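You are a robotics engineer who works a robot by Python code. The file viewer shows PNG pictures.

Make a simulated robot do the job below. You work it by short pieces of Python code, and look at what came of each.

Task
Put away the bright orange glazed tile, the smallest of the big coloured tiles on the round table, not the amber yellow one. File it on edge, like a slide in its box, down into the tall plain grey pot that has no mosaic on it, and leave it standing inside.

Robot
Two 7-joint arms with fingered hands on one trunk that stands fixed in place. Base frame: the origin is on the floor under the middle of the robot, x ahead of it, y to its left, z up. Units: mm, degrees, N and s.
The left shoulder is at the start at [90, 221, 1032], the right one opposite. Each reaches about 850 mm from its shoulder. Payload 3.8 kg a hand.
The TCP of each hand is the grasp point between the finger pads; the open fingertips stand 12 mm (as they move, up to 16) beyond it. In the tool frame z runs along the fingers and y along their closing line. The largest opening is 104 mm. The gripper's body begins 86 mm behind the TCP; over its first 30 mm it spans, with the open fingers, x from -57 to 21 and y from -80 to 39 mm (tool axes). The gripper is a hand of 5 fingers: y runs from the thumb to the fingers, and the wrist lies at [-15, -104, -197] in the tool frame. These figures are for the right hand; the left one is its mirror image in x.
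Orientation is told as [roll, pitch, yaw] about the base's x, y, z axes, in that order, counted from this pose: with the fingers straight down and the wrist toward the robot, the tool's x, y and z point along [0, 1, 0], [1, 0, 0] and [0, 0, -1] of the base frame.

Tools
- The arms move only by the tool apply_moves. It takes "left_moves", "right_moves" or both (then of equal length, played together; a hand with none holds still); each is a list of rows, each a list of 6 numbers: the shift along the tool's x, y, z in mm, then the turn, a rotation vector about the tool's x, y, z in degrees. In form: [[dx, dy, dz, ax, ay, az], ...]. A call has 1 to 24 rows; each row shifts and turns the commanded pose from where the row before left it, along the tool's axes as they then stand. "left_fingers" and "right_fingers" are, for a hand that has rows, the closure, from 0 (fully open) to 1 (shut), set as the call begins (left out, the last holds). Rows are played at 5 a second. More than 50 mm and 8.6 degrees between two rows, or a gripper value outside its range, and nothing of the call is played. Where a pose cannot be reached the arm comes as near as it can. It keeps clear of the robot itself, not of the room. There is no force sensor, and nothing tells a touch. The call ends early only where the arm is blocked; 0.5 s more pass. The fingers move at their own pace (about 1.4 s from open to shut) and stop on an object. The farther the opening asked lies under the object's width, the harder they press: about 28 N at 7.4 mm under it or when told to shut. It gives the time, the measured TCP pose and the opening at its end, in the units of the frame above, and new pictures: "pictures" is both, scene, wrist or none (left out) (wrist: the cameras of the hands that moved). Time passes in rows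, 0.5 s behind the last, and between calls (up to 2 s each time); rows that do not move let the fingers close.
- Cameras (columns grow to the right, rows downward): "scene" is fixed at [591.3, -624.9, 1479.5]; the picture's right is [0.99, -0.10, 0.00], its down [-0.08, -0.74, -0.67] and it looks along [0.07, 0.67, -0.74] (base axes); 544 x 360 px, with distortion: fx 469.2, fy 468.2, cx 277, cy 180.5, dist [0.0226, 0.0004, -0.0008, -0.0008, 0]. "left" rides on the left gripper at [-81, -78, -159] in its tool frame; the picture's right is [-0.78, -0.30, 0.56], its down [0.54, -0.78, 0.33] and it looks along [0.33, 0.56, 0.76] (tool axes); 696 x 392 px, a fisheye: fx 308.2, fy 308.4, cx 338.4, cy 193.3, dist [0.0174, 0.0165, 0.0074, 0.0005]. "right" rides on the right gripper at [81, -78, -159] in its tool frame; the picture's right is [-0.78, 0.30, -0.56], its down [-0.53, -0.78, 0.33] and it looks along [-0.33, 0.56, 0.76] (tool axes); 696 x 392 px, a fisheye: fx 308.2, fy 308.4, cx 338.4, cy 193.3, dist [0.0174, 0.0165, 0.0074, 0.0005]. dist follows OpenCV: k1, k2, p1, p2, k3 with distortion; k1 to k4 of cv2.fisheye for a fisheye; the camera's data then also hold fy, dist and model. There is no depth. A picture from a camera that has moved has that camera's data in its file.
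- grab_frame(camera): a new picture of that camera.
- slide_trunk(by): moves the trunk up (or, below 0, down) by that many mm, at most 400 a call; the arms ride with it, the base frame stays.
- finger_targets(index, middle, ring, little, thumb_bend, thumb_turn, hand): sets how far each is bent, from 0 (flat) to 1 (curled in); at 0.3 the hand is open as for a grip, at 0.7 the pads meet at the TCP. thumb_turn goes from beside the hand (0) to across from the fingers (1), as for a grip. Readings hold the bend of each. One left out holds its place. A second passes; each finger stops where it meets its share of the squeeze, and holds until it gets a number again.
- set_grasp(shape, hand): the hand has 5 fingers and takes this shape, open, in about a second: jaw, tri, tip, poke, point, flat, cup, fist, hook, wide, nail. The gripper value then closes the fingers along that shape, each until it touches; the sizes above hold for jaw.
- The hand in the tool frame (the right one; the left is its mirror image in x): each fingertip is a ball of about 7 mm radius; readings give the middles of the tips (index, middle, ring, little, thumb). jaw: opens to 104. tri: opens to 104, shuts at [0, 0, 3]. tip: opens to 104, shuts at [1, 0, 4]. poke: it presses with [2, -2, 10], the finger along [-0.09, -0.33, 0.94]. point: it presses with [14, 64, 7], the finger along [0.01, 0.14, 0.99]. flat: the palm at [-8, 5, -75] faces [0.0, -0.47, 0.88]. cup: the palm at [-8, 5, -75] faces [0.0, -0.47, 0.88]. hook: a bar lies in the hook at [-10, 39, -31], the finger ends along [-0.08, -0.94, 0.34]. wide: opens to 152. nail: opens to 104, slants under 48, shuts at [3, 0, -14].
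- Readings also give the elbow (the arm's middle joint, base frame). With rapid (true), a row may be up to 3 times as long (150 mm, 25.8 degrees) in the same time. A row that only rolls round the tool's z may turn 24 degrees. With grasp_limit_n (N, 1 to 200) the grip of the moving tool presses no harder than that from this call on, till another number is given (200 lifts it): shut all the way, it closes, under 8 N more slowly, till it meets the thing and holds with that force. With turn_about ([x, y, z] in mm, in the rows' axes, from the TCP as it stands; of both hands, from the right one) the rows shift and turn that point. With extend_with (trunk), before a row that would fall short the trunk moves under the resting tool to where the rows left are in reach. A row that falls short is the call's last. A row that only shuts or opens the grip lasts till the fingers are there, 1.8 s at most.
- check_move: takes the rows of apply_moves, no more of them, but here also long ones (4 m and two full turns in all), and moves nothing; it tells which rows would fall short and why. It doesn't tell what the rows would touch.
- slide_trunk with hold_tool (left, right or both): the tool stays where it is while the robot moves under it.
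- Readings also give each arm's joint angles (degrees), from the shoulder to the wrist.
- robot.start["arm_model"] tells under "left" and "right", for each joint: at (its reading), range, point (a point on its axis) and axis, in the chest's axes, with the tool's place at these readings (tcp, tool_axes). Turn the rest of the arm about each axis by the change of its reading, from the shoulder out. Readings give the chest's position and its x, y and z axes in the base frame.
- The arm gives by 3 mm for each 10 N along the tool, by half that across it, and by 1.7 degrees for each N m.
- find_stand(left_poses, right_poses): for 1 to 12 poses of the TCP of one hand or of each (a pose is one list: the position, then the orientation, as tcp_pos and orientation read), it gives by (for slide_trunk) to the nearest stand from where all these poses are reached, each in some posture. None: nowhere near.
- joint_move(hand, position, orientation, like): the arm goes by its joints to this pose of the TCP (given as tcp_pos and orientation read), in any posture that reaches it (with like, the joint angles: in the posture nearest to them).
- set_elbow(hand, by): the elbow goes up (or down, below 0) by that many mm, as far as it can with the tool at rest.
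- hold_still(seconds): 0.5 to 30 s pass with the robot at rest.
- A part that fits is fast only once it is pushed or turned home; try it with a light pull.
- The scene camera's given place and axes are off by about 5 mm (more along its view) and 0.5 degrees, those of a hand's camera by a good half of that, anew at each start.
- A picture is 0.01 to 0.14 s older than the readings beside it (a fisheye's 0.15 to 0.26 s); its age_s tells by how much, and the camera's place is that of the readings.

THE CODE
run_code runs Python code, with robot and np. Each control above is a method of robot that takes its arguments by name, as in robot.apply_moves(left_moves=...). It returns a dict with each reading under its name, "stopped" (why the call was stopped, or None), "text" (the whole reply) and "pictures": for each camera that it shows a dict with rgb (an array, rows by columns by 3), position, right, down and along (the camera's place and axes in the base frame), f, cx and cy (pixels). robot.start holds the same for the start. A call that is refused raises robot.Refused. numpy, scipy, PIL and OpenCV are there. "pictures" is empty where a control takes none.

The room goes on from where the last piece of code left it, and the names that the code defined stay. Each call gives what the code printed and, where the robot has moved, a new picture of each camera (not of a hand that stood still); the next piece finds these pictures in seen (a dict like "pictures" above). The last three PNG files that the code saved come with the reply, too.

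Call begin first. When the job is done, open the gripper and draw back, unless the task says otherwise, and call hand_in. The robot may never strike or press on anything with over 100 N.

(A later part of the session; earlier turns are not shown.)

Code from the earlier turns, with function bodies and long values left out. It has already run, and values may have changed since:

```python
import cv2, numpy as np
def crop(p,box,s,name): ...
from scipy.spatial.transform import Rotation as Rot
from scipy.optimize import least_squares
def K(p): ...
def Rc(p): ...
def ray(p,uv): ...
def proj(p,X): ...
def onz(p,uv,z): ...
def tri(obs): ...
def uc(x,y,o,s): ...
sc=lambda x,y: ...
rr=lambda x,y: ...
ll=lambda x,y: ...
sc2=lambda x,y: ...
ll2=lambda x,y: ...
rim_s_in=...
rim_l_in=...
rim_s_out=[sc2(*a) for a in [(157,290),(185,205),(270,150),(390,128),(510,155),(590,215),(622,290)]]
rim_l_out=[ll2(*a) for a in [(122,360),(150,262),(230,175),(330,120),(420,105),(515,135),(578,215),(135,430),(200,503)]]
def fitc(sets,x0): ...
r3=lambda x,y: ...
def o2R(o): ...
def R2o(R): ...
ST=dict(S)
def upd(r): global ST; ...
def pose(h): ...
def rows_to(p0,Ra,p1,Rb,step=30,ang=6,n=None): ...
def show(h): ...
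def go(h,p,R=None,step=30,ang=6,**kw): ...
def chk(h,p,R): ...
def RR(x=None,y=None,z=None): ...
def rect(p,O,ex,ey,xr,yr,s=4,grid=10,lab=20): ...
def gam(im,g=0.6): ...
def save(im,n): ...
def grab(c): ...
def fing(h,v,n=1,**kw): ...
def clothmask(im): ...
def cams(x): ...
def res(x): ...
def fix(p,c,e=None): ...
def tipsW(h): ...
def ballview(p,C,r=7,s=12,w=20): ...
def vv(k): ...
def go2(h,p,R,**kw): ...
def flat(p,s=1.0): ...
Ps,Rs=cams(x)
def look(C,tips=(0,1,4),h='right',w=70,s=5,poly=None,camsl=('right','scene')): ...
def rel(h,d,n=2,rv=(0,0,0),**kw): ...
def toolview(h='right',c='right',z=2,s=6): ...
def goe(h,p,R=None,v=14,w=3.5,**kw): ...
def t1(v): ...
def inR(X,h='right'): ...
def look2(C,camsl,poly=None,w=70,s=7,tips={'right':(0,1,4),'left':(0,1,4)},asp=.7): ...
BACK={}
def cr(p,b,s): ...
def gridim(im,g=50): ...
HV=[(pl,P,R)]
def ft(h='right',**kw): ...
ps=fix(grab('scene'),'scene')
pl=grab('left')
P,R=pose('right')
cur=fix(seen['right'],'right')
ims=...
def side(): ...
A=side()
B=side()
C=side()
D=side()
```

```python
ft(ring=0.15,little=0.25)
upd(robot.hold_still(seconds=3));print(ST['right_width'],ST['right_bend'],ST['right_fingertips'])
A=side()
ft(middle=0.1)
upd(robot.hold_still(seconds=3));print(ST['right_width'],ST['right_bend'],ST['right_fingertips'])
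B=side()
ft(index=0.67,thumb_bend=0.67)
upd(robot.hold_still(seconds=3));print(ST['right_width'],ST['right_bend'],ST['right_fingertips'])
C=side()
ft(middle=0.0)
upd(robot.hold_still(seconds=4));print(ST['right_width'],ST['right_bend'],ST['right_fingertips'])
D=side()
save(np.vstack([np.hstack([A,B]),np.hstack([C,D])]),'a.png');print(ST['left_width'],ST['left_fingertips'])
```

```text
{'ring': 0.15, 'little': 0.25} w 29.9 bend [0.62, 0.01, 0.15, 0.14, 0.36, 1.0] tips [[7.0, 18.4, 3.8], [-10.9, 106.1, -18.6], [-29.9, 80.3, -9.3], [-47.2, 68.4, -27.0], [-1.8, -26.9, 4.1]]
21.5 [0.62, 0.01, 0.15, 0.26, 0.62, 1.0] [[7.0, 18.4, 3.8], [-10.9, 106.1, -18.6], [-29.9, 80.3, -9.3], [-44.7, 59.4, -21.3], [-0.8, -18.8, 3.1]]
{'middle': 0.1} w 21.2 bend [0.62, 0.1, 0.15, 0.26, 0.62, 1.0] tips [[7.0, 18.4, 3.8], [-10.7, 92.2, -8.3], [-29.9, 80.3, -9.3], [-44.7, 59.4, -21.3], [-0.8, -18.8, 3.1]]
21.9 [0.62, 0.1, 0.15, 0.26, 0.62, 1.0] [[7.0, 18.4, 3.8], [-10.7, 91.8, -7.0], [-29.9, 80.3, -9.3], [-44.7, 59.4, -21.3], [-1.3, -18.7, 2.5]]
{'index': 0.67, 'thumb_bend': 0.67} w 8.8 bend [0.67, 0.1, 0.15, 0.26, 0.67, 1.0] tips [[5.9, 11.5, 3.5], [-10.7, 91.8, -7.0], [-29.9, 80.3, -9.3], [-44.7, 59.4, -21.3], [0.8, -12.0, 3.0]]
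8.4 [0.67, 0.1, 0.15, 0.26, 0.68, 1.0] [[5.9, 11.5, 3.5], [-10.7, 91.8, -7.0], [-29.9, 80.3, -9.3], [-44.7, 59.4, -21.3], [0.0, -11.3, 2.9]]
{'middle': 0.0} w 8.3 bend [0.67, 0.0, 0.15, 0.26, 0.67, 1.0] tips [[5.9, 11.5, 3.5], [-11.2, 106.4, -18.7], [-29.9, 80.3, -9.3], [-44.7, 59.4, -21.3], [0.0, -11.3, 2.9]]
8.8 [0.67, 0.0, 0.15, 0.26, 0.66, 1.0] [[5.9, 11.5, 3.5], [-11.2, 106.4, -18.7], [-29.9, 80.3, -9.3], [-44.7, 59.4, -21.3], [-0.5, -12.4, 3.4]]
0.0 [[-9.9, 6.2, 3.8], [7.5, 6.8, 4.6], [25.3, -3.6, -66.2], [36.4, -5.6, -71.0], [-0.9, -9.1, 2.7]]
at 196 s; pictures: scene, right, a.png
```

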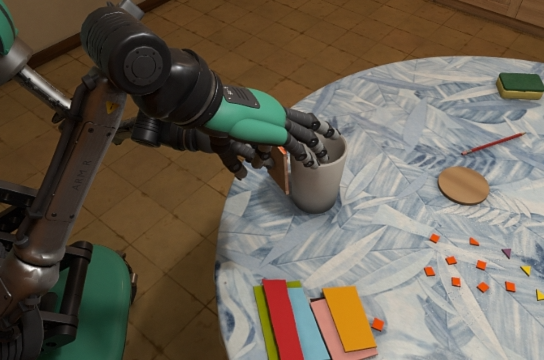

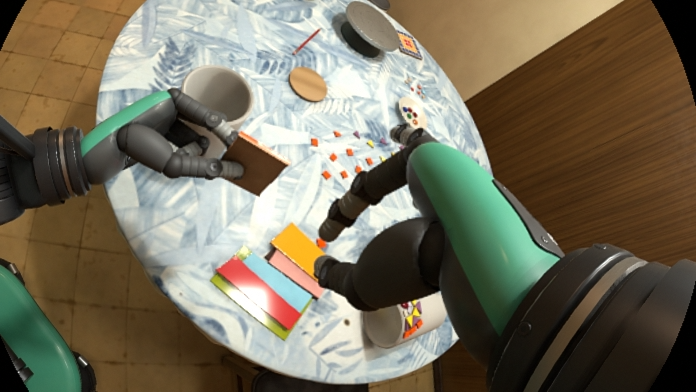

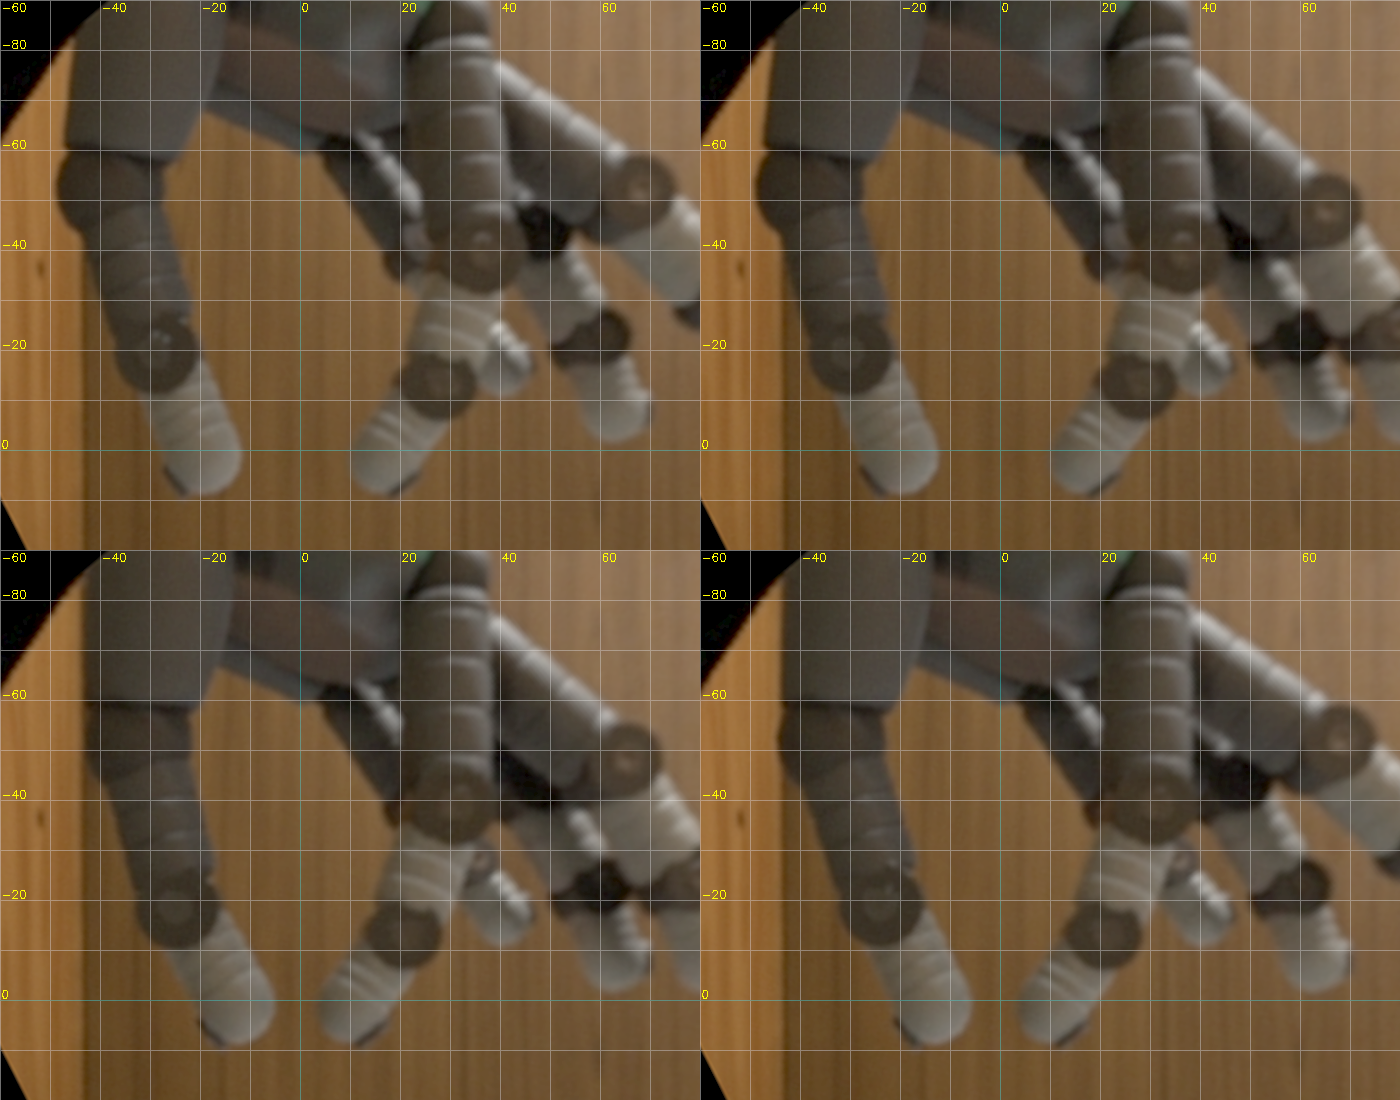

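```python
upd(robot.set_grasp(shape='tip',hand='right'))
fing('right',0.7);upd(robot.hold_still(seconds=1))
def t2(v):
    P,R=pose('left');return P+R@np.array(v,float)
tile2=np.array([[39.3,0,-14],[37.3,0,42.5],[-44.7,0,38],[-47.7,0,-7.5]])
PL,RL=pose('left')
Rg=RR(z=RL[:,0],y=RL[:,1]);print(R2o(Rg))
goe('right',[615,-215,1100],Rg)
goe('right',t2([-80,0,15]),Rg)
upd(robot.hold_still(seconds=0.5))
save(np.vstack(look2(t2([-25,0,15]),('right','left'),poly=[t2(v) for v in tile2],w=75,s=8,tips={'right':(0,4),'left':(0,1,4)})),'a.png')
print(inR(tipsW('right'),'left'))
```

```text
right close 0.7 w 29.0 bend [0.57, 0.93, 0.95, 0.96, 0.58, 1.0] tips [[1.0, 21.0, 3.8], [-9.4, -3.8, -47.3], [-24.3, -7.7, -54.9], [-36.1, -8.3, -61.2], [-0.4, -22.5, 3.4]]
[ 0.1 -0.7 30.1]
right pos [616.2, -215.1, 1100.1] ori [0.0, -0.9, 30.2] w 28.7 q [104.9, 36.5, -37.2, 78.9, 71.8, -102.4, 2.7] elb [336.1, -380.9, 1051.9]
right pos [642.2, -161.7, 1069.3] ori [0.0, -0.9, 30.2] w 28.7 q [103.0, 31.2, -41.4, 77.6, 68.4, -96.9, 5.8] elb [349.6, -354.6, 1040.7]
[[ -75.5    21.2    12.94]
 [-126.53   -3.76   23.3 ]
 [-134.04   -7.56   38.89]
 [-141.36   -8.47   50.98]
 [ -75.75  -22.3    14.42]]
at 204 s; pictures: scene, right, a.png
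```

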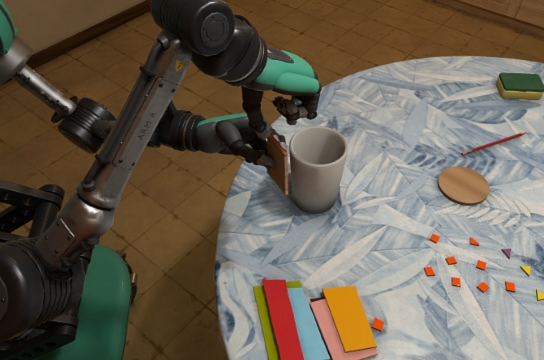

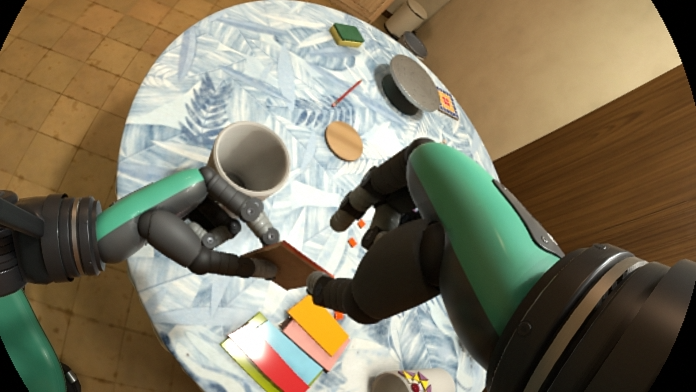

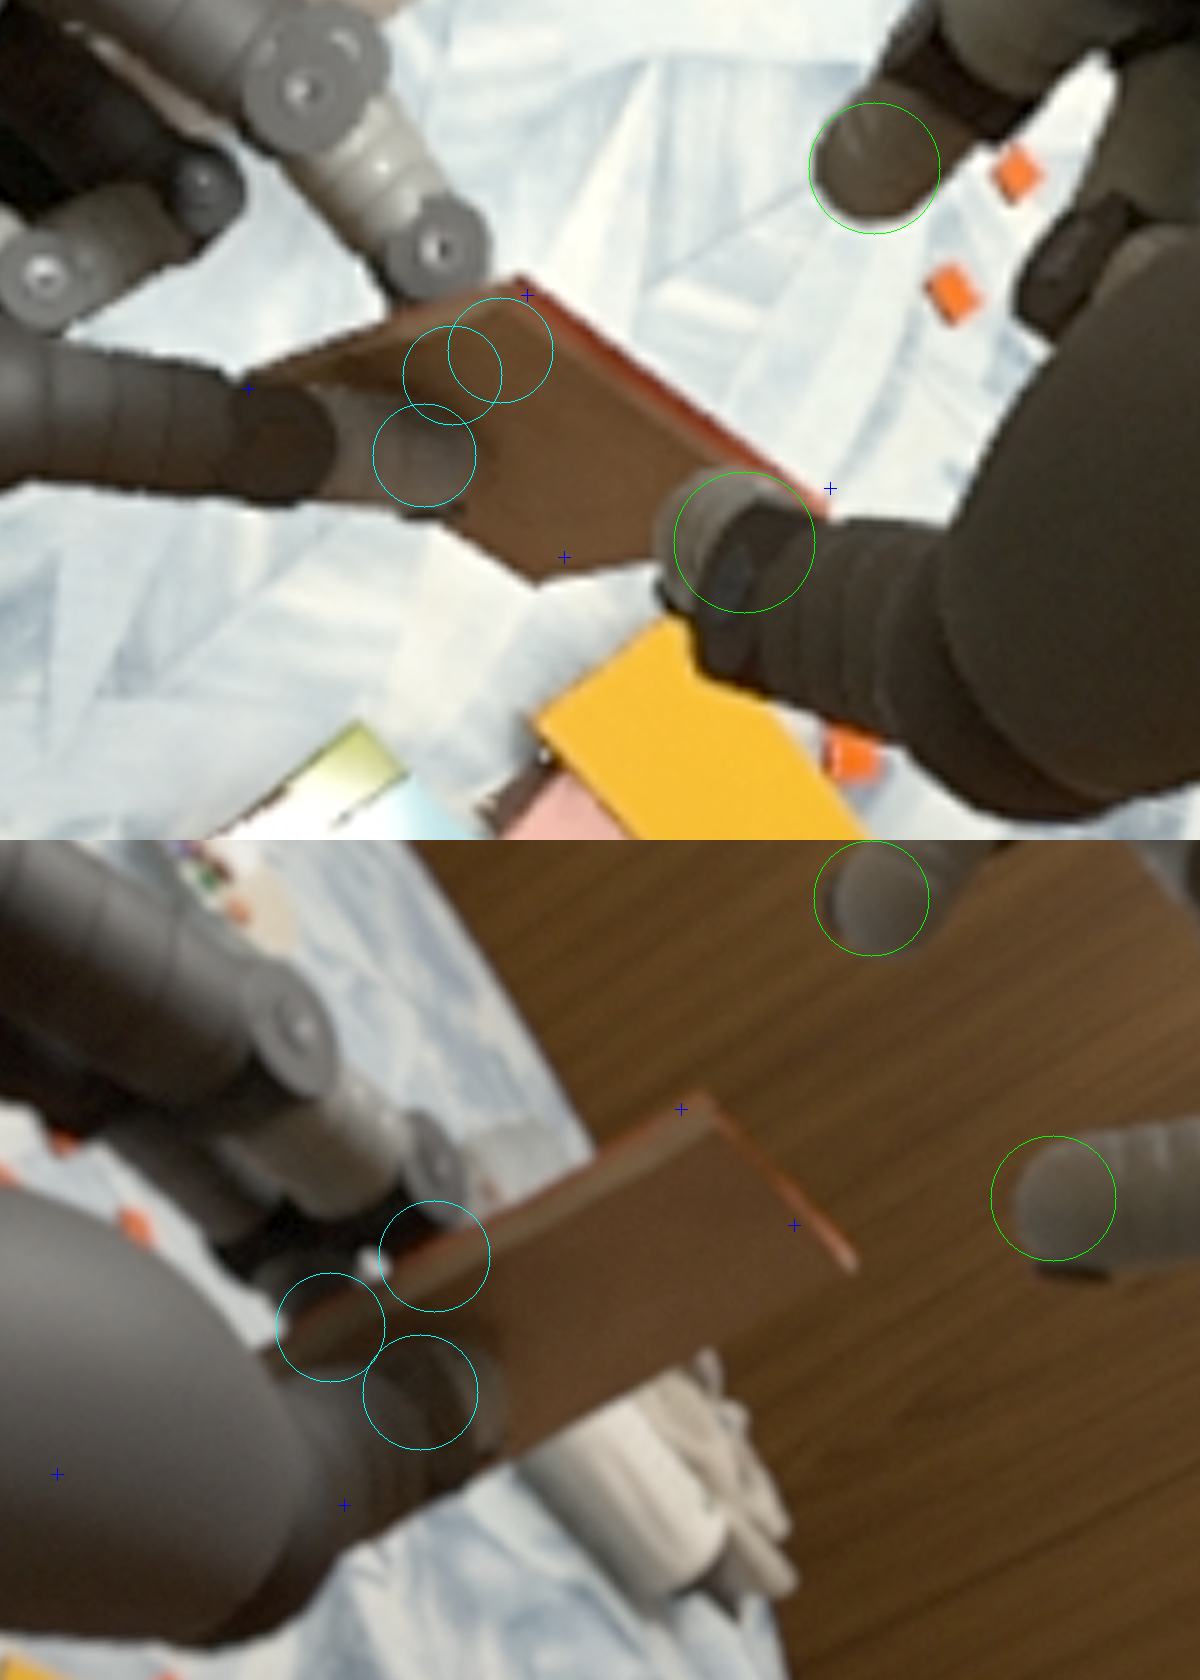

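```python
BK=dict(BACK)
def viewat(p,C,w=55,s=8):
    C=np.array(C,float);d=C-p['position'];d/=np.linalg.norm(d);ex=np.cross(p['down'],d);ex/=np.linalg.norm(ex);ey=np.cross(d,ex)
    im=gam(rect(p,C,ex,ey,(-w,w),(-w,w),s,grid=0),.6)
    return im,(lambda u,v:(p,proj(p,C+ex*(u/s-w)+ey*(v/s-w))[0]))
A,bA=viewat(cur,t2([-3,0,15]));B,bB=viewat(HV[1][0],t2([-3,0,15]))
save(np.hstack([A,B]),'a.png')
```

```text
at 204 s; pictures: a.png
```

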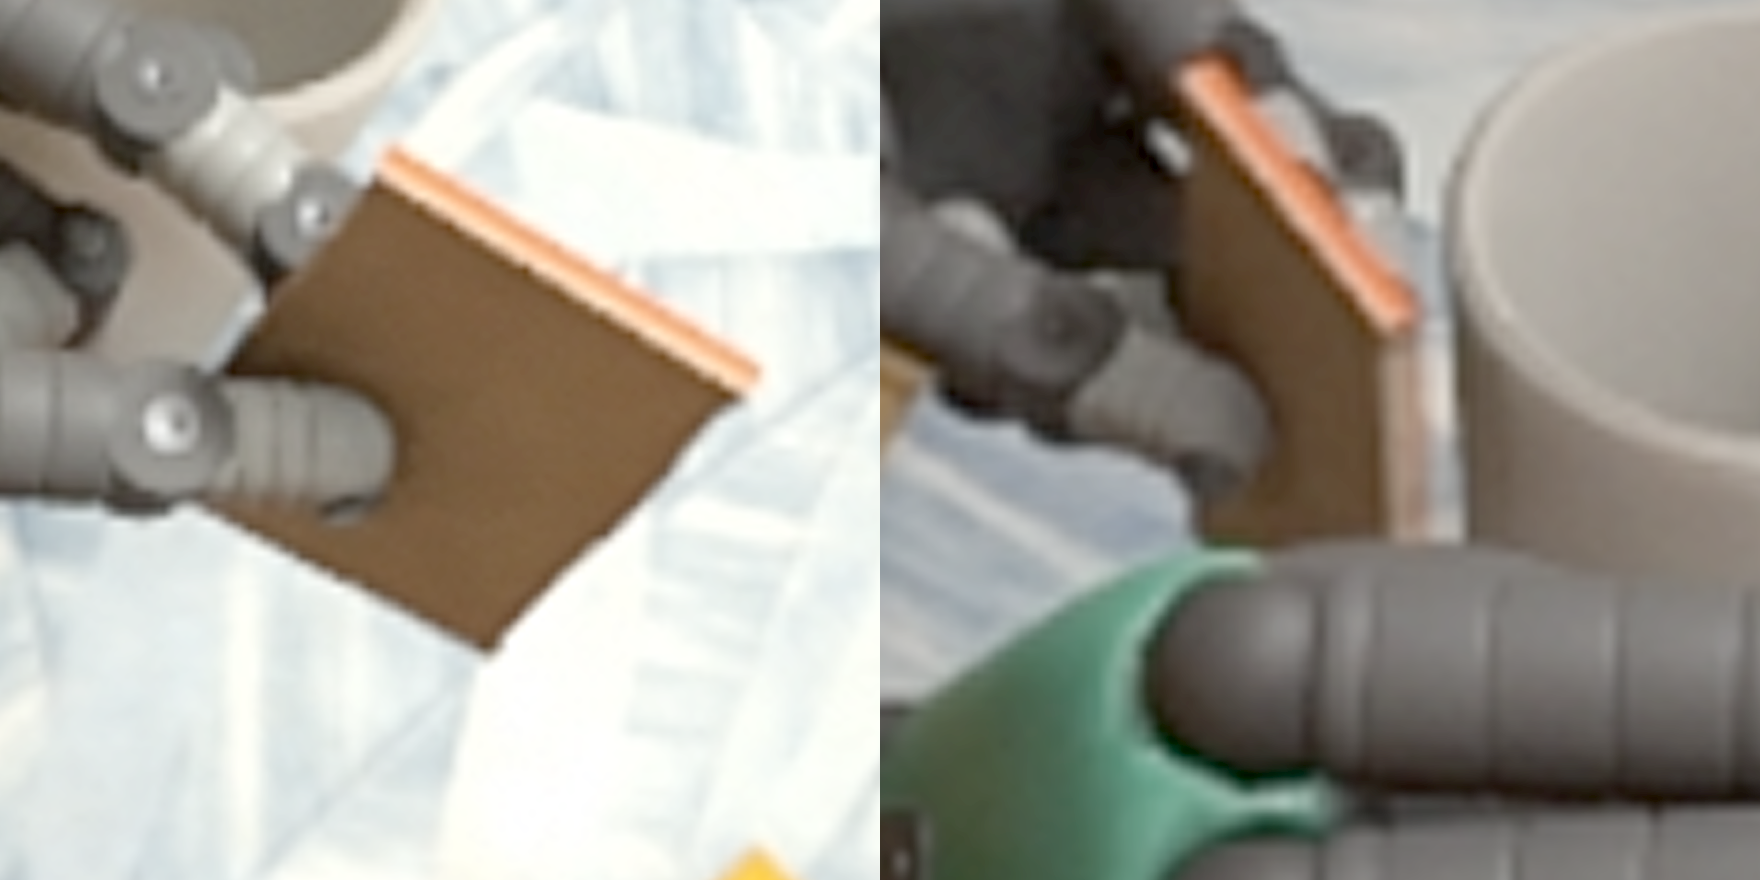

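```python
# tile frame = wanted right tool frame: x toward o1 side, y = glazed normal, z down; origin bottom-edge middle
TH=4.6
U={'o1':(28,0),'o2':(-28,0),'o3':(-30.4,-82.5),'o4':(15.9,-87.1)}
def TM(k,f): return np.array([U[k][0],TH/2*f,U[k][1]])
obsT=[(bA(388,146),'o4',1,0),(bA(373,180),'o4',-1,0),(bA(765,372),'o3',1,0),(bA(742,402),'o3',-1,0),(bA(490,660),'o2',-1,0),
(bB(1218-880,55),'o4',1,1),(bB(1176-880,72),'o4',-1,1),(bB(1420-880,318),'o3',1,1),(bB(1381-880,337),'o3',-1,1),
(BK['right'](521,274),'o4',1,2),(BK['right'](503,305),'o4',-1,2),(BK['right'](833,512),'o3',1,2),(BK['right'](536,587),'o2',-1,2),
(BK['left'](697-19,1092-840-9),'o4',1,3),(BK['left'](713-19,1128-840-9),'o4',-1,3),(BK['left'](858-19,1272-840-9),'o3',-1,3)]
T0=t2([39,0,14]);
def rT(v):
    R=Rg@Rot.from_rotvec(np.radians(v[3:6])).as_matrix();r=[]
    for (p,uv),k,f,g in obsT:
        X=T0+v[:3]+R@TM(k,f)+v[6+3*g:9+3*g];d=ray(p,uv);e=X-p['position'];r+=list((e-d*(e@d))/0.5)
    return np.r_[r,v[6:]/1.2]
s_=least_squares(rT,np.zeros(18));v=s_.x;print(v,np.abs(s_.fun).max())
TP=T0+v[:3];TR=Rg@Rot.from_rotvec(np.radians(v[3:6])).as_matrix();print(TP,R2o(TR))
def tw(k,f=0): return TP+TR@TM(k,f)
for k in U: print(k,tw(k),inR(tw(k),'left'))
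print('left tips in tile frame',(tipsW('left')-TP)@TR)
print('right tips in tile frame',(tipsW('right')-TP)@TR)
```

```text
[-4.16  1.03  3.47  0.15 -2.69  5.83  0.46  0.36  1.82  0.47 -1.62 -0.64
 -0.48  0.49  0.03 -0.45  0.77 -1.21] 2.510785533947683
[ 639.03 -159.79  954.45] [-2.52 -0.67 24.27]
o1 [ 627.55 -134.28  953.21] [ 36.82  -0.2  -16.81]
o2 [ 650.52 -185.29  955.68] [34.19 -5.89 38.84]
o3 [ 649.13 -184.57 1038.2 ] [-48.33  -5.72  37.38]
o4 [ 630.01 -142.23 1040.76] [-50.76  -0.99  -8.85]
left tips in tile frame [[  5.64   9.6  -44.82]
 [  5.84   9.46 -27.41]
 [ 76.2   -8.4  -13.79]
 [ 81.28 -10.88  -2.92]
 [  5.64  -5.74 -37.01]]
right tips in tile frame [[  -4.66   24.28 -110.91]
 [ -19.88    0.49 -161.28]
 [ -36.12   -1.7  -168.04]
 [ -48.56   -1.38 -174.78]
 [ -10.56  -18.84 -110.87]]
at 204 s; pictures: none, as the robot has not moved
```

```python
goe('right',TP+TR@np.array([0.5,0.8,-100]),TR,v=6,w=2)
fing('right',0.8)
upd(robot.hold_still(seconds=1));print((tipsW('right')-TP)@TR)
P,R=pose('right');e=(P-TP)@TR;print(e)
rel('right',TR@np.array([0.5*(0.5-e[0]),0.5*(0.8-e[1]),18+0.5*(-100-e[2])]),5)
upd(robot.hold_still(seconds=0.5));print((tipsW('right')-TP)@TR)
save(np.vstack(look2(TP+TR@np.array([0,0,-70]),('right','left'),poly=[tw(k,f) for k in U for f in(1,-1)],w=55,s=10,tips={'right':(0,4),'left':(0,1,4)})),'a.png')
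```

```text
right pos [635.8, -158.1, 1055.0] ori [-2.4, -0.4, 24.1] w 28.7 q [101.4, 32.3, -43.4, 83.7, 63.9, -97.6, 13.7] elb [350.8, -357.5, 1031.4]
right close 0.8 w 19.4 bend [0.66, 0.94, 0.96, 0.97, 0.62, 1.0] tips [[0.4, 13.6, 2.9], [-8.7, -4.4, -47.9], [-24.7, -7.4, -55.5], [-36.3, -9.0, -63.3], [-0.3, -15.0, 2.1]]
[[  -2.18   15.41  -96.12]
 [ -10.83   -4.47 -146.7 ]
 [ -26.44   -8.87 -155.29]
 [ -37.85   -8.97 -161.77]
 [  -1.79  -19.69  -97.29]]
[  -1.64   -1.57 -100.1 ]
right pos [636.0, -156.9, 1036.9] ori [-2.4, -0.4, 24.1] w 21.2 q [98.9, 33.2, -43.6, 85.7, 63.4, -96.1, 14.2] elb [345.6, -365.2, 1019.8]
[[  -0.29   16.37  -78.67]
 [  -8.94   -3.51 -129.25]
 [ -24.55   -7.91 -137.84]
 [ -35.96   -8.01 -144.32]
 [   0.1   -18.73  -79.85]]
at 209 s; pictures: scene, right, a.png
```

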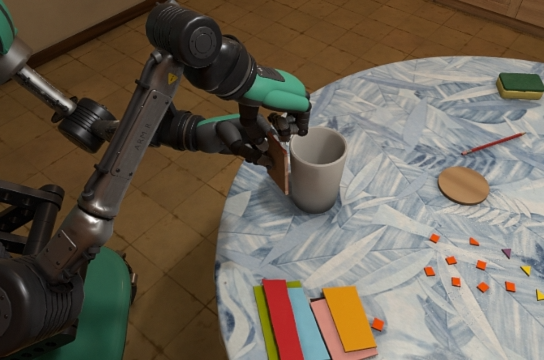

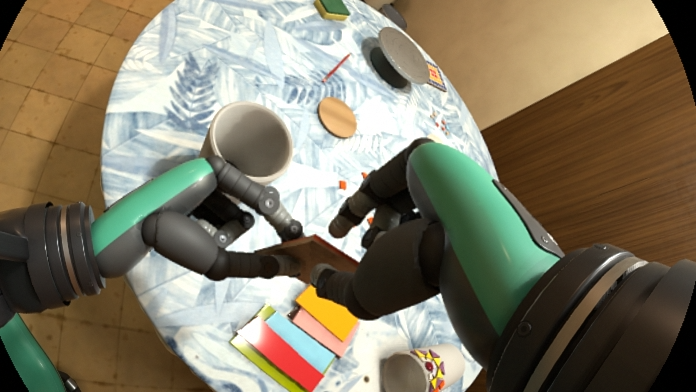

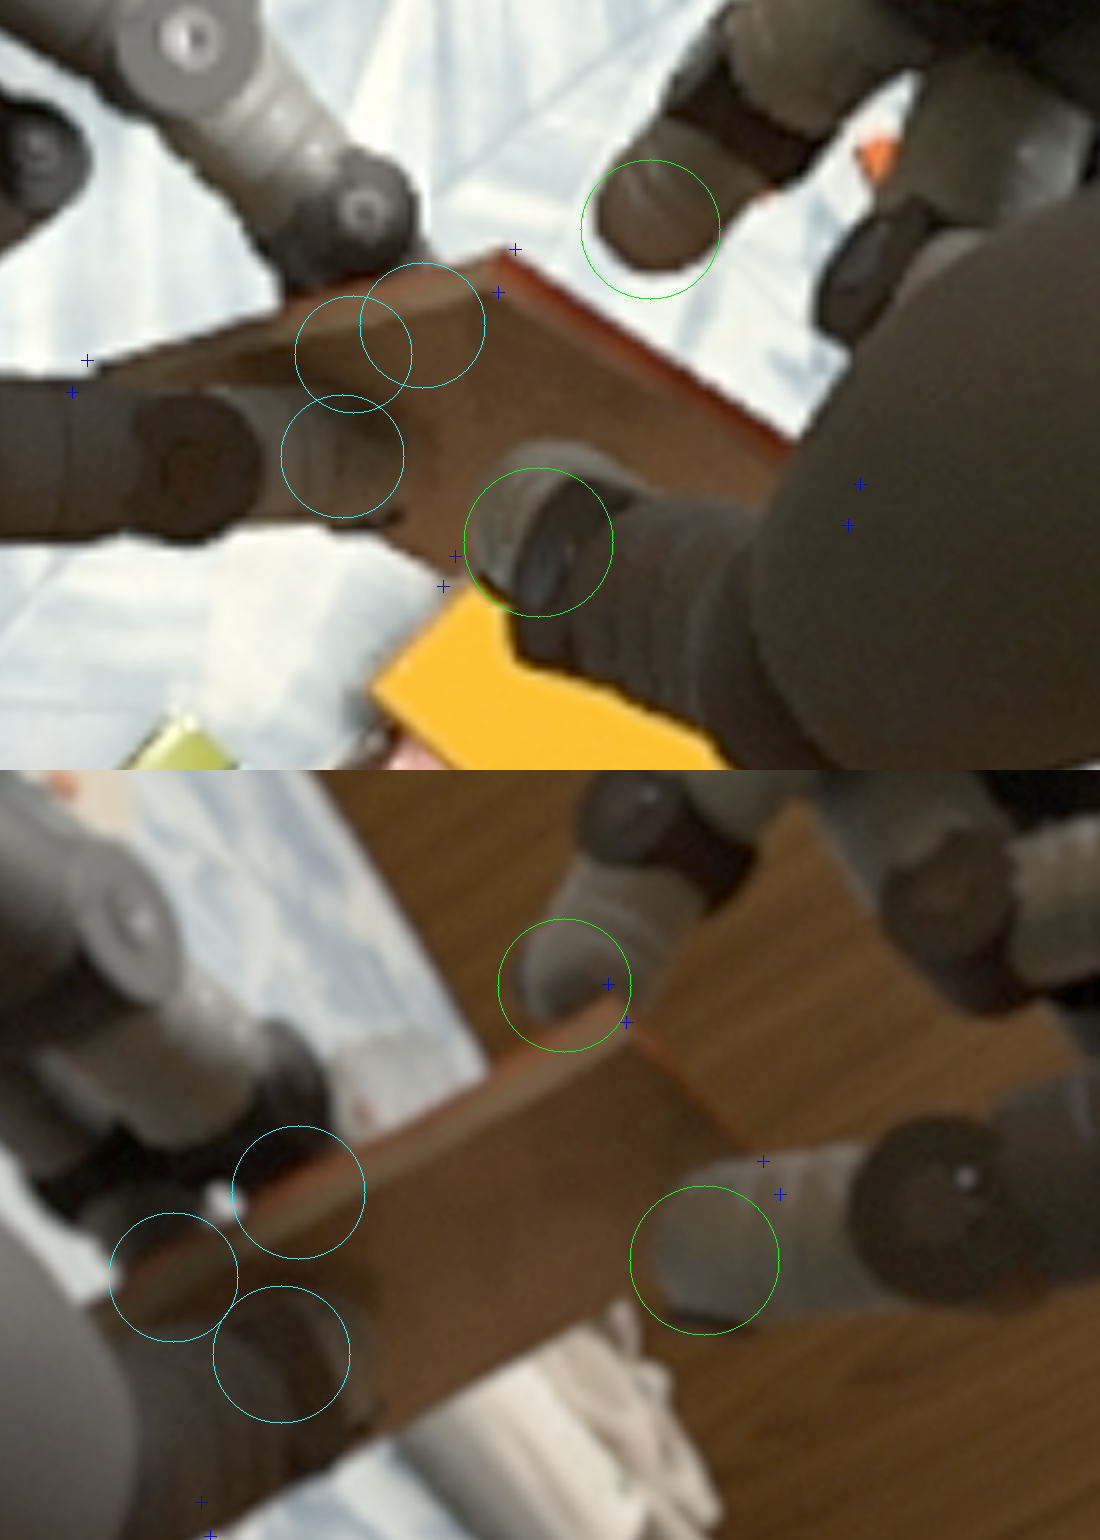

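```python
rel('right',TR@np.array([0,-0.4,4]),2)
fing('right',0.9)
upd(robot.hold_still(seconds=0.5));print((tipsW('right')-TP)@TR)
A=look2(TP+TR@np.array([0,0,-75]),('right','left'),poly=[tw(k,f) for k in U for f in(1,-1)],w=40,s=10,tips={'right':(0,4)})
fing('right',1.0,grasp_limit_n=10)
upd(robot.hold_still(seconds=1.5));print(ST['right_width'],ST['right_fingertips'],(tipsW('right')-TP)@TR)
B=look2(TP+TR@np.array([0,0,-75]),('right','left'),poly=[tw(k,f) for k in U for f in(1,-1)],w=40,s=10,tips={'right':(0,4)})
save(np.hstack([np.vstack(A),np.vstack(B)]),'a.png')
```

```text
right pos [636.8, -156.9, 1033.0] ori [-2.4, -0.3, 24.1] w 21.2 q [98.3, 33.5, -43.6, 86.2, 63.3, -95.8, 14.4] elb [347.4, -363.0, 1017.1]
right close 0.9 w 11.0 bend [0.68, 0.93, 0.95, 0.96, 0.66, 1.0] tips [[1.2, 10.1, 2.8], [-9.1, -3.1, -46.6], [-24.7, -7.5, -55.2], [-37.0, -8.0, -62.0], [0.3, -12.4, 1.3]]
[[   0.29   11.8   -74.09]
 [  -8.97   -2.88 -125.44]
 [ -24.58   -7.28 -134.03]
 [ -36.89   -7.78 -140.81]
 [  -0.14  -12.99  -75.81]]
right close 1.0 w 2.1 bend [0.69, 0.97, 0.99, 1.0, 0.69, 1.0] tips [[0.6, 7.0, 4.0], [-9.2, -3.4, -53.0], [-25.4, -6.3, -61.3], [-36.0, -8.3, -66.3], [0.1, -7.5, 2.9]]
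1.9 [[0.6, 7.0, 4.0], [-8.3, -1.8, -57.5], [-25.3, -4.2, -66.1], [-37.1, -5.6, -71.0], [0.8, -7.4, 2.1]] [[   0.68    7.05  -74.61]
 [  -8.32   -1.47 -136.13]
 [ -25.33   -3.88 -144.71]
 [ -37.14   -5.29 -149.59]
 [   0.92   -7.34  -76.58]]
at 214 s; pictures: scene, right, a.png
```

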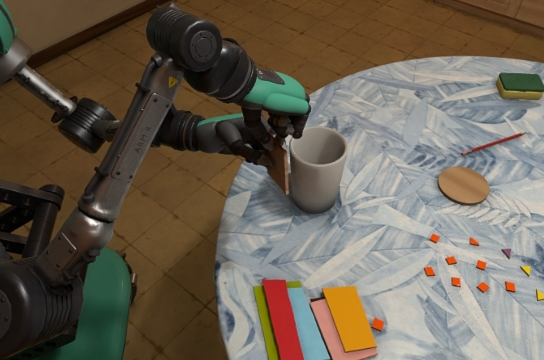

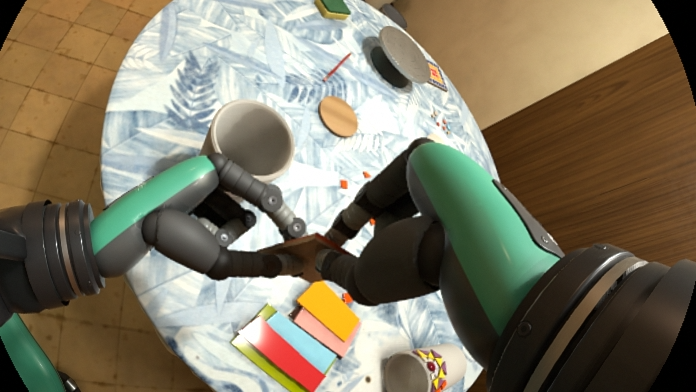

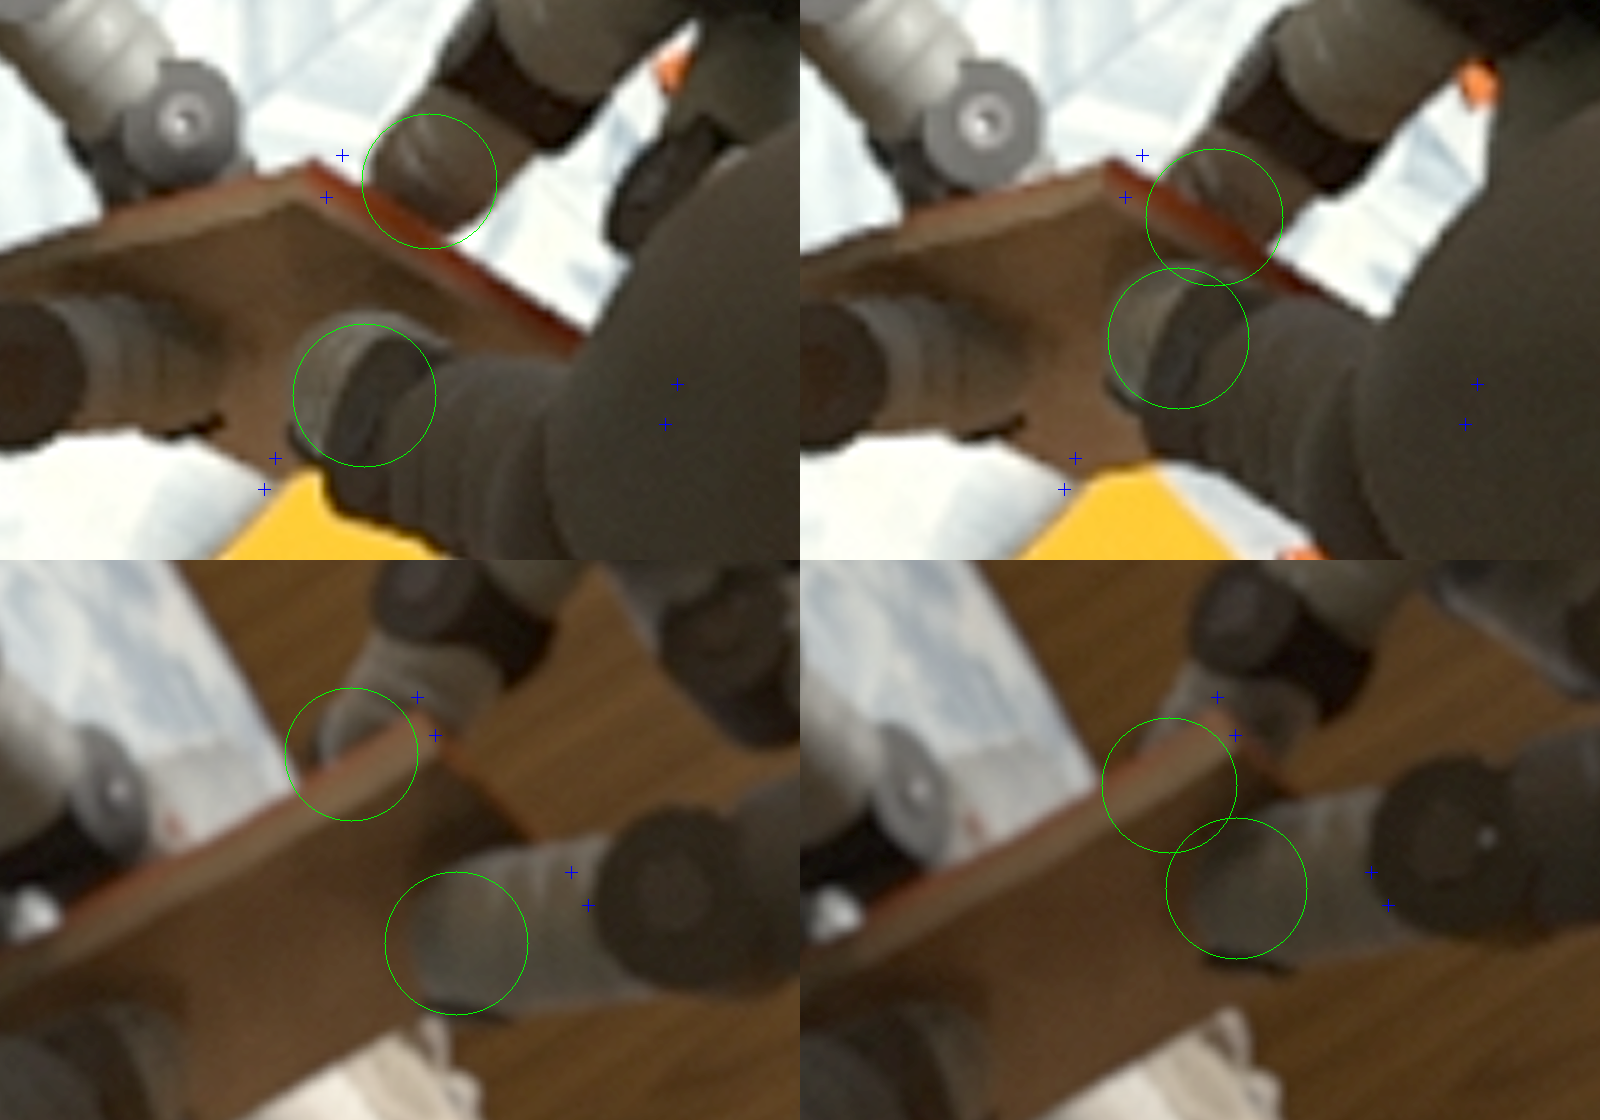

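```python
ft(middle=0,ring=0.12,little=0.25)
for i in range(8):
    upd(robot.hold_still(seconds=2));print(ST['right_width'],ST['right_bend'],ST['right_fingertips'][0],ST['right_fingertips'][4])
    if ST['right_bend'][1]<0.02 and ST['right_bend'][2]<0.14: break
l0=grab('left');r0=grab('right')
rel('right',TR@np.array([0,0,-3]),2)
upd(robot.hold_still(seconds=0.5))
l1=grab('left');r1=grab('right')
save(np.vstack([np.hstack([gridim(cr(p,(340,160,480,290),5)) for p in (l0,l1)]),np.hstack([gridim(cr(p,(255,185,395,315),5)) for p in (r0,r1)])]),'a.png')
print(ST['right_width'],ST['right_fingertips'])
```

```text
{'middle': 0, 'ring': 0.12, 'little': 0.25} w 0.1 bend [0.69, 0.94, 0.95, 0.97, 0.69, 1.0] tips [[0.6, 7.0, 4.0], [-10.0, -1.3, -49.4], [-27.3, -5.8, -56.3], [-34.5, -6.8, -62.5], [0.8, -7.4, 2.1]]
0.1 [0.69, 0.91, 0.92, 0.95, 0.69, 1.0] [0.6, 7.0, 4.0] [0.8, -7.4, 2.1]
0.1 [0.69, 0.91, 0.92, 0.95, 0.69, 1.0] [0.6, 7.0, 4.0] [0.8, -7.4, 2.1]
0.1 [0.69, 0.91, 0.92, 0.95, 0.69, 1.0] [0.6, 7.0, 4.0] [0.8, -7.4, 2.1]
0.1 [0.69, 0.91, 0.92, 0.95, 0.69, 1.0] [0.6, 7.0, 4.0] [0.8, -7.4, 2.1]
0.1 [0.69, 0.91, 0.92, 0.95, 0.69, 1.0] [0.6, 7.0, 4.0] [0.8, -7.4, 2.1]
0.1 [0.69, 0.91, 0.92, 0.95, 0.69, 1.0] [0.6, 7.0, 4.0] [0.8, -7.4, 2.1]
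0.1 [0.69, 0.91, 0.92, 0.95, 0.69, 1.0] [0.6, 7.0, 4.0] [0.8, -7.4, 2.1]
0.1 [0.69, 0.91, 0.92, 0.95, 0.69, 1.0] [0.6, 7.0, 4.0] [0.8, -7.4, 2.1]
right pos [635.6, -156.6, 1035.4] ori [-2.4, -0.4, 24.1] w 0.1 q [98.4, 33.4, -43.5, 86.3, 63.3, -96.0, 14.5] elb [347.4, -363.0, 1017.1]
0.1 [[0.6, 7.0, 4.0], [-9.8, -1.1, -44.0], [-27.0, -4.7, -52.1], [-35.8, -7.8, -59.6], [0.8, -7.4, 2.1]]
at 233 s; pictures: scene, a.png
```

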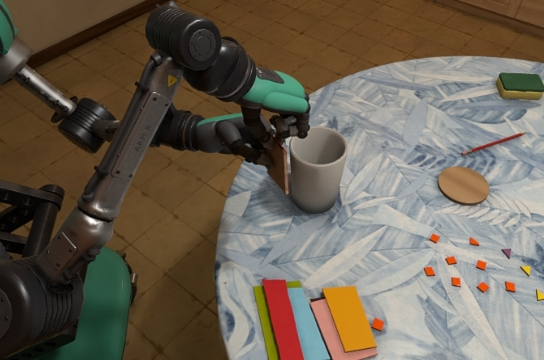

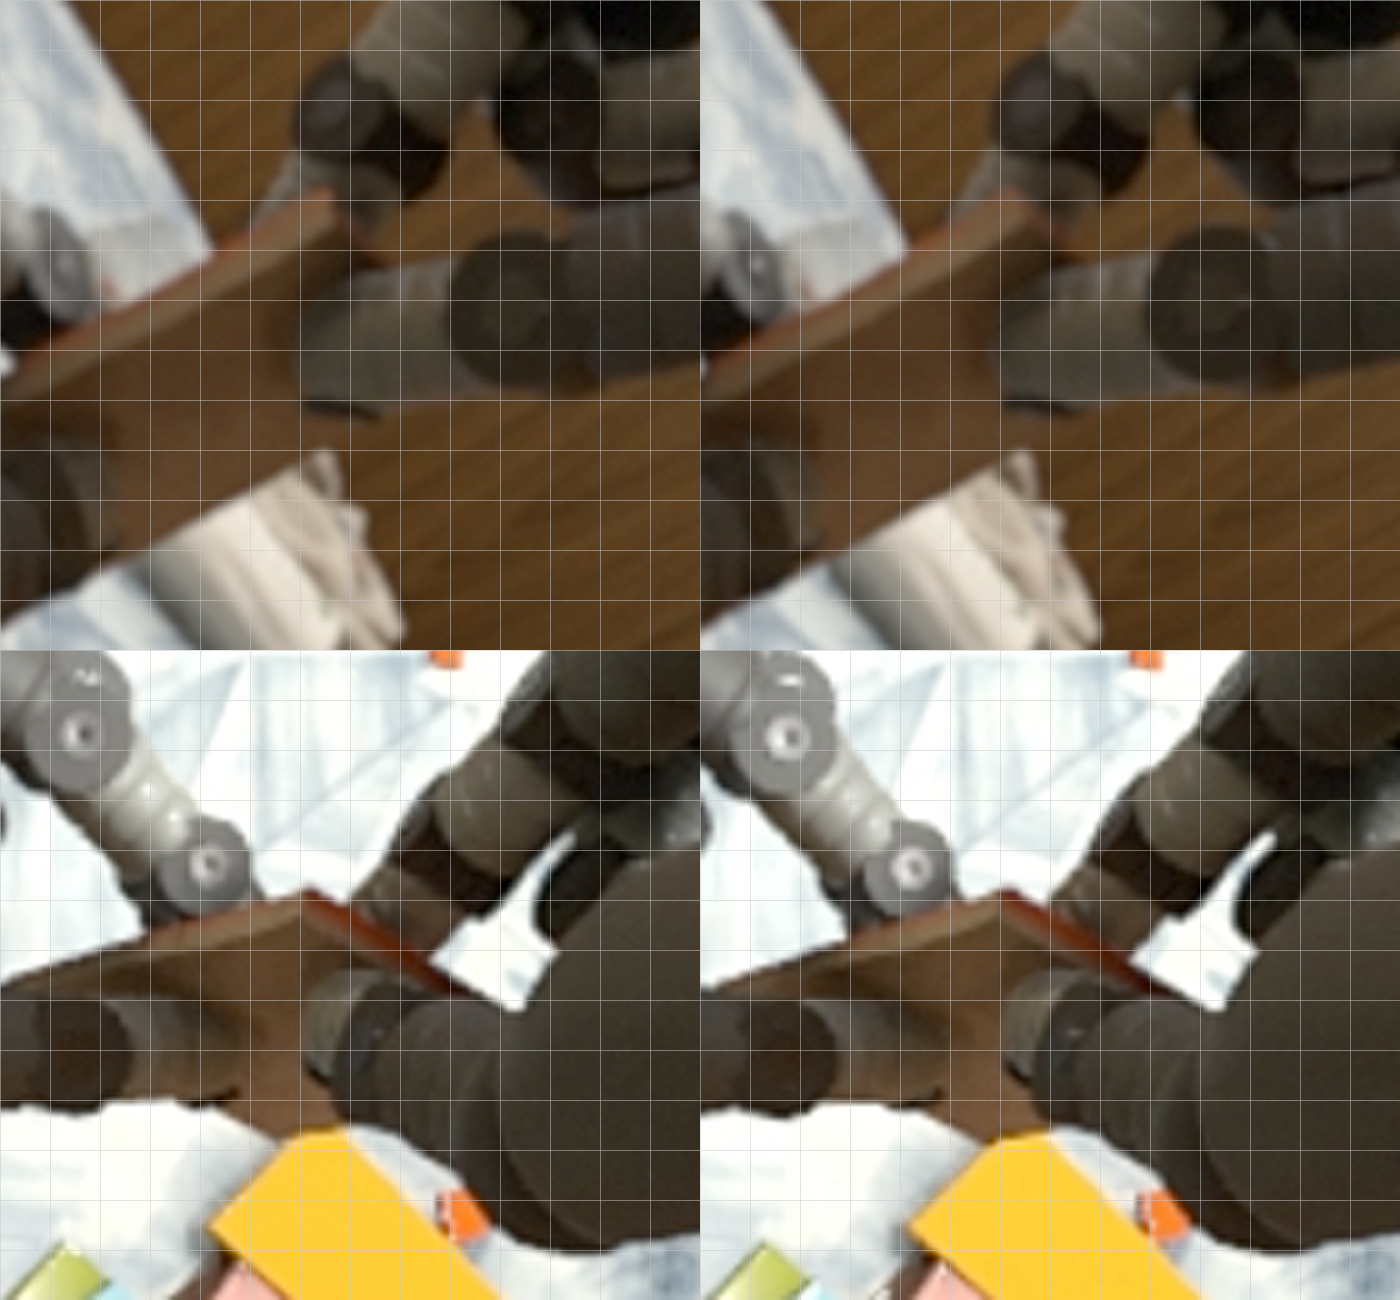

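```python
rel('right',TR@np.array([0,0,2.5]),1)
r=ft(middle=0,ring=0.12,little=0.25);print(r['text'])
for i in range(2):
    upd(robot.hold_still(seconds=2));print(ST['right_width'],ST['right_bend'],ST['right_fingertips'][0],ST['right_fingertips'][4])
```

```text
right pos [637.2, -156.7, 1033.4] ori [-2.4, -0.4, 24.1] w 0.1 q [98.2, 33.5, -43.5, 86.4, 63.2, -95.8, 14.5] elb [347.7, -365.4, 1020.8]
{'middle': 0, 'ring': 0.12, 'little': 0.25} w 0.1 bend [0.69, 0.84, 0.87, 0.89, 0.69, 1.0] tips [[0.6, 7.0, 4.0], [-9.6, 2.0, -32.6], [-27.4, -2.9, -43.2], [-37.7, -6.9, -51.4], [-0.2, -7.1, 1.0]]
time_s: 234.6
left_tcp_pos: [634.4, -149.5, 990.0]
left_orientation: [-90.0, -0.7, 30.1]
left_width: 0.0
left_shape: tri
left_bend: [0.69, 0.7, 1.0, 1.0, 0.69, 1.0]
left_fingertips: [[-8.0, 5.5, 5.3], [8.8, 6.9, 4.0], [25.3, -3.6, -66.2], [36.4, -5.6, -71.0], [0.4, -8.4, 2.6]]
left_joint angles: [48.2, -4.3, -40.8, 101.1, -20.6, -44.7, 122.3]
left_elbow: [261.7, 178.7, 799.6]
right_tcp_pos: [637.1, -156.6, 1033.3]
right_orientation: [-2.4, -0.4, 24.1]
right_width: 0.1
right_shape: fingers
right_bend: [0.69, 0.84, 0.87, 0.89, 0.69, 1.0]
right_fingertips: [[0.6, 7.0, 4.0], [-9.6, 2.0, -32.6], [-27.4, -2.9, -43.2], [-37.7, -6.9, -51.4], [-0.2, -7.1, 1.0]]
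right_joint angles: [98.2, 33.5, -43.5, 86.4, 63.2, -95.8, 14.5]
right_elbow: [347.7, -365.4, 1020.8]
trunk travel left (down, up): [-125.0, 331.0]
chest position: [52.1, -0.3, 1044.7]
chest axes: [[0.9599, 0.0, -0.2805], [0.0, 1.0, 0.0001], [0.2805, -0.0001, 0.9599]]
0.1 [0.7, 0.81, 0.84, 0.86, 0.69, 1.0] [2.1, 6.6, 3.5] [0.7, -9.6, 3.0]
0.1 [0.7, 0.81, 0.84, 0.86, 0.69, 1.0] [2.1, 6.6, 3.5] [0.7, -9.6, 3.0]
at 239 s; pictures: scene
```

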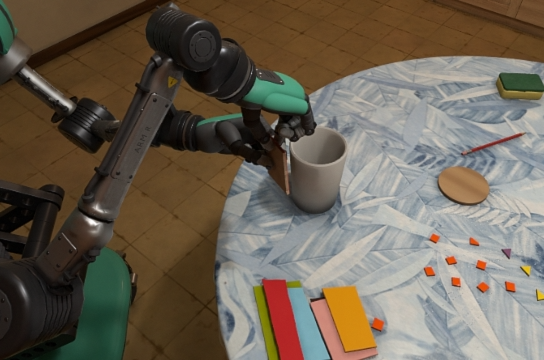

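```python
for i in range(3):
    upd(robot.apply_moves(right_moves=[[0]*6]*10));print(ST['time_s'],ST['right_width'],ST['right_bend'],ST['right_fingertips'][0],ST['right_fingertips'][4])
```

```text
240.6 0.1 [0.7, 0.81, 0.84, 0.86, 0.69, 1.0] [2.1, 6.6, 3.5] [0.7, -9.6, 3.0]
242.7 0.1 [0.7, 0.81, 0.84, 0.86, 0.69, 1.0] [2.1, 6.6, 3.5] [0.7, -9.6, 3.0]
244.8 0.1 [0.7, 0.81, 0.84, 0.86, 0.69, 1.0] [2.1, 6.6, 3.5] [0.7, -9.6, 3.0]
at 245 s; pictures: scene
```

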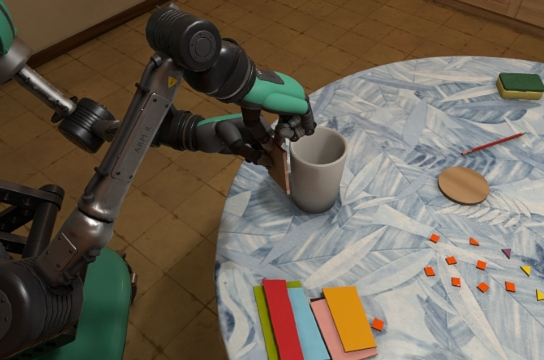

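```python
for i in range(6):
    ft(middle=0,ring=0.12,little=0.25)
save(np.vstack(look2(TP+TR@np.array([0,0,-85]),('right','left'),w=60,s=8,tips={'right':(0,1,4)})),'a.png')
```

```text
{'middle': 0, 'ring': 0.12, 'little': 0.25} w 0.1 bend [0.7, 0.75, 0.78, 0.8, 0.69, 1.0] tips [[1.4, 6.4, 4.1], [-9.7, 13.3, -20.0], [-27.3, 6.7, -29.0], [-38.9, 1.1, -36.2], [0.5, -8.2, 3.1]]
{'middle': 0, 'ring': 0.12, 'little': 0.25} w 0.1 bend [0.69, 0.64, 0.71, 0.74, 0.69, 1.0] tips [[1.4, 6.4, 4.1], [-10.3, 25.9, -9.9], [-26.7, 17.6, -18.6], [-43.9, 9.3, -28.1], [0.2, -8.7, 1.9]]
{'middle': 0, 'ring': 0.12, 'little': 0.25} w 0.1 bend [0.69, 0.46, 0.57, 0.66, 0.68, 1.0] tips [[1.4, 6.4, 4.1], [-10.9, 42.0, -5.4], [-28.0, 31.4, -11.5], [-44.0, 20.5, -23.5], [0.2, -8.7, 1.9]]
{'middle': 0, 'ring': 0.12, 'little': 0.25} w 0.1 bend [0.69, 0.32, 0.45, 0.6, 0.69, 1.0] tips [[1.4, 6.4, 4.1], [-11.3, 58.1, -3.8], [-28.5, 42.8, -9.8], [-40.2, 27.3, -19.5], [0.2, -8.7, 1.9]]
{'middle': 0, 'ring': 0.12, 'little': 0.25} w 0.1 bend [0.69, 0.23, 0.36, 0.55, 0.69, 1.0] tips [[1.4, 6.4, 4.1], [-10.7, 72.7, -6.6], [-29.1, 53.3, -7.7], [-40.1, 31.2, -18.0], [0.2, -8.7, 1.9]]
{'middle': 0, 'ring': 0.12, 'little': 0.25} w 0.1 bend [0.69, 0.19, 0.31, 0.51, 0.69, 1.0] tips [[1.4, 6.4, 4.1], [-10.7, 79.3, -7.3], [-28.4, 60.4, -7.6], [-40.4, 36.5, -17.0], [0.2, -8.7, 1.9]]
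at 252 s; pictures: scene, a.png
```

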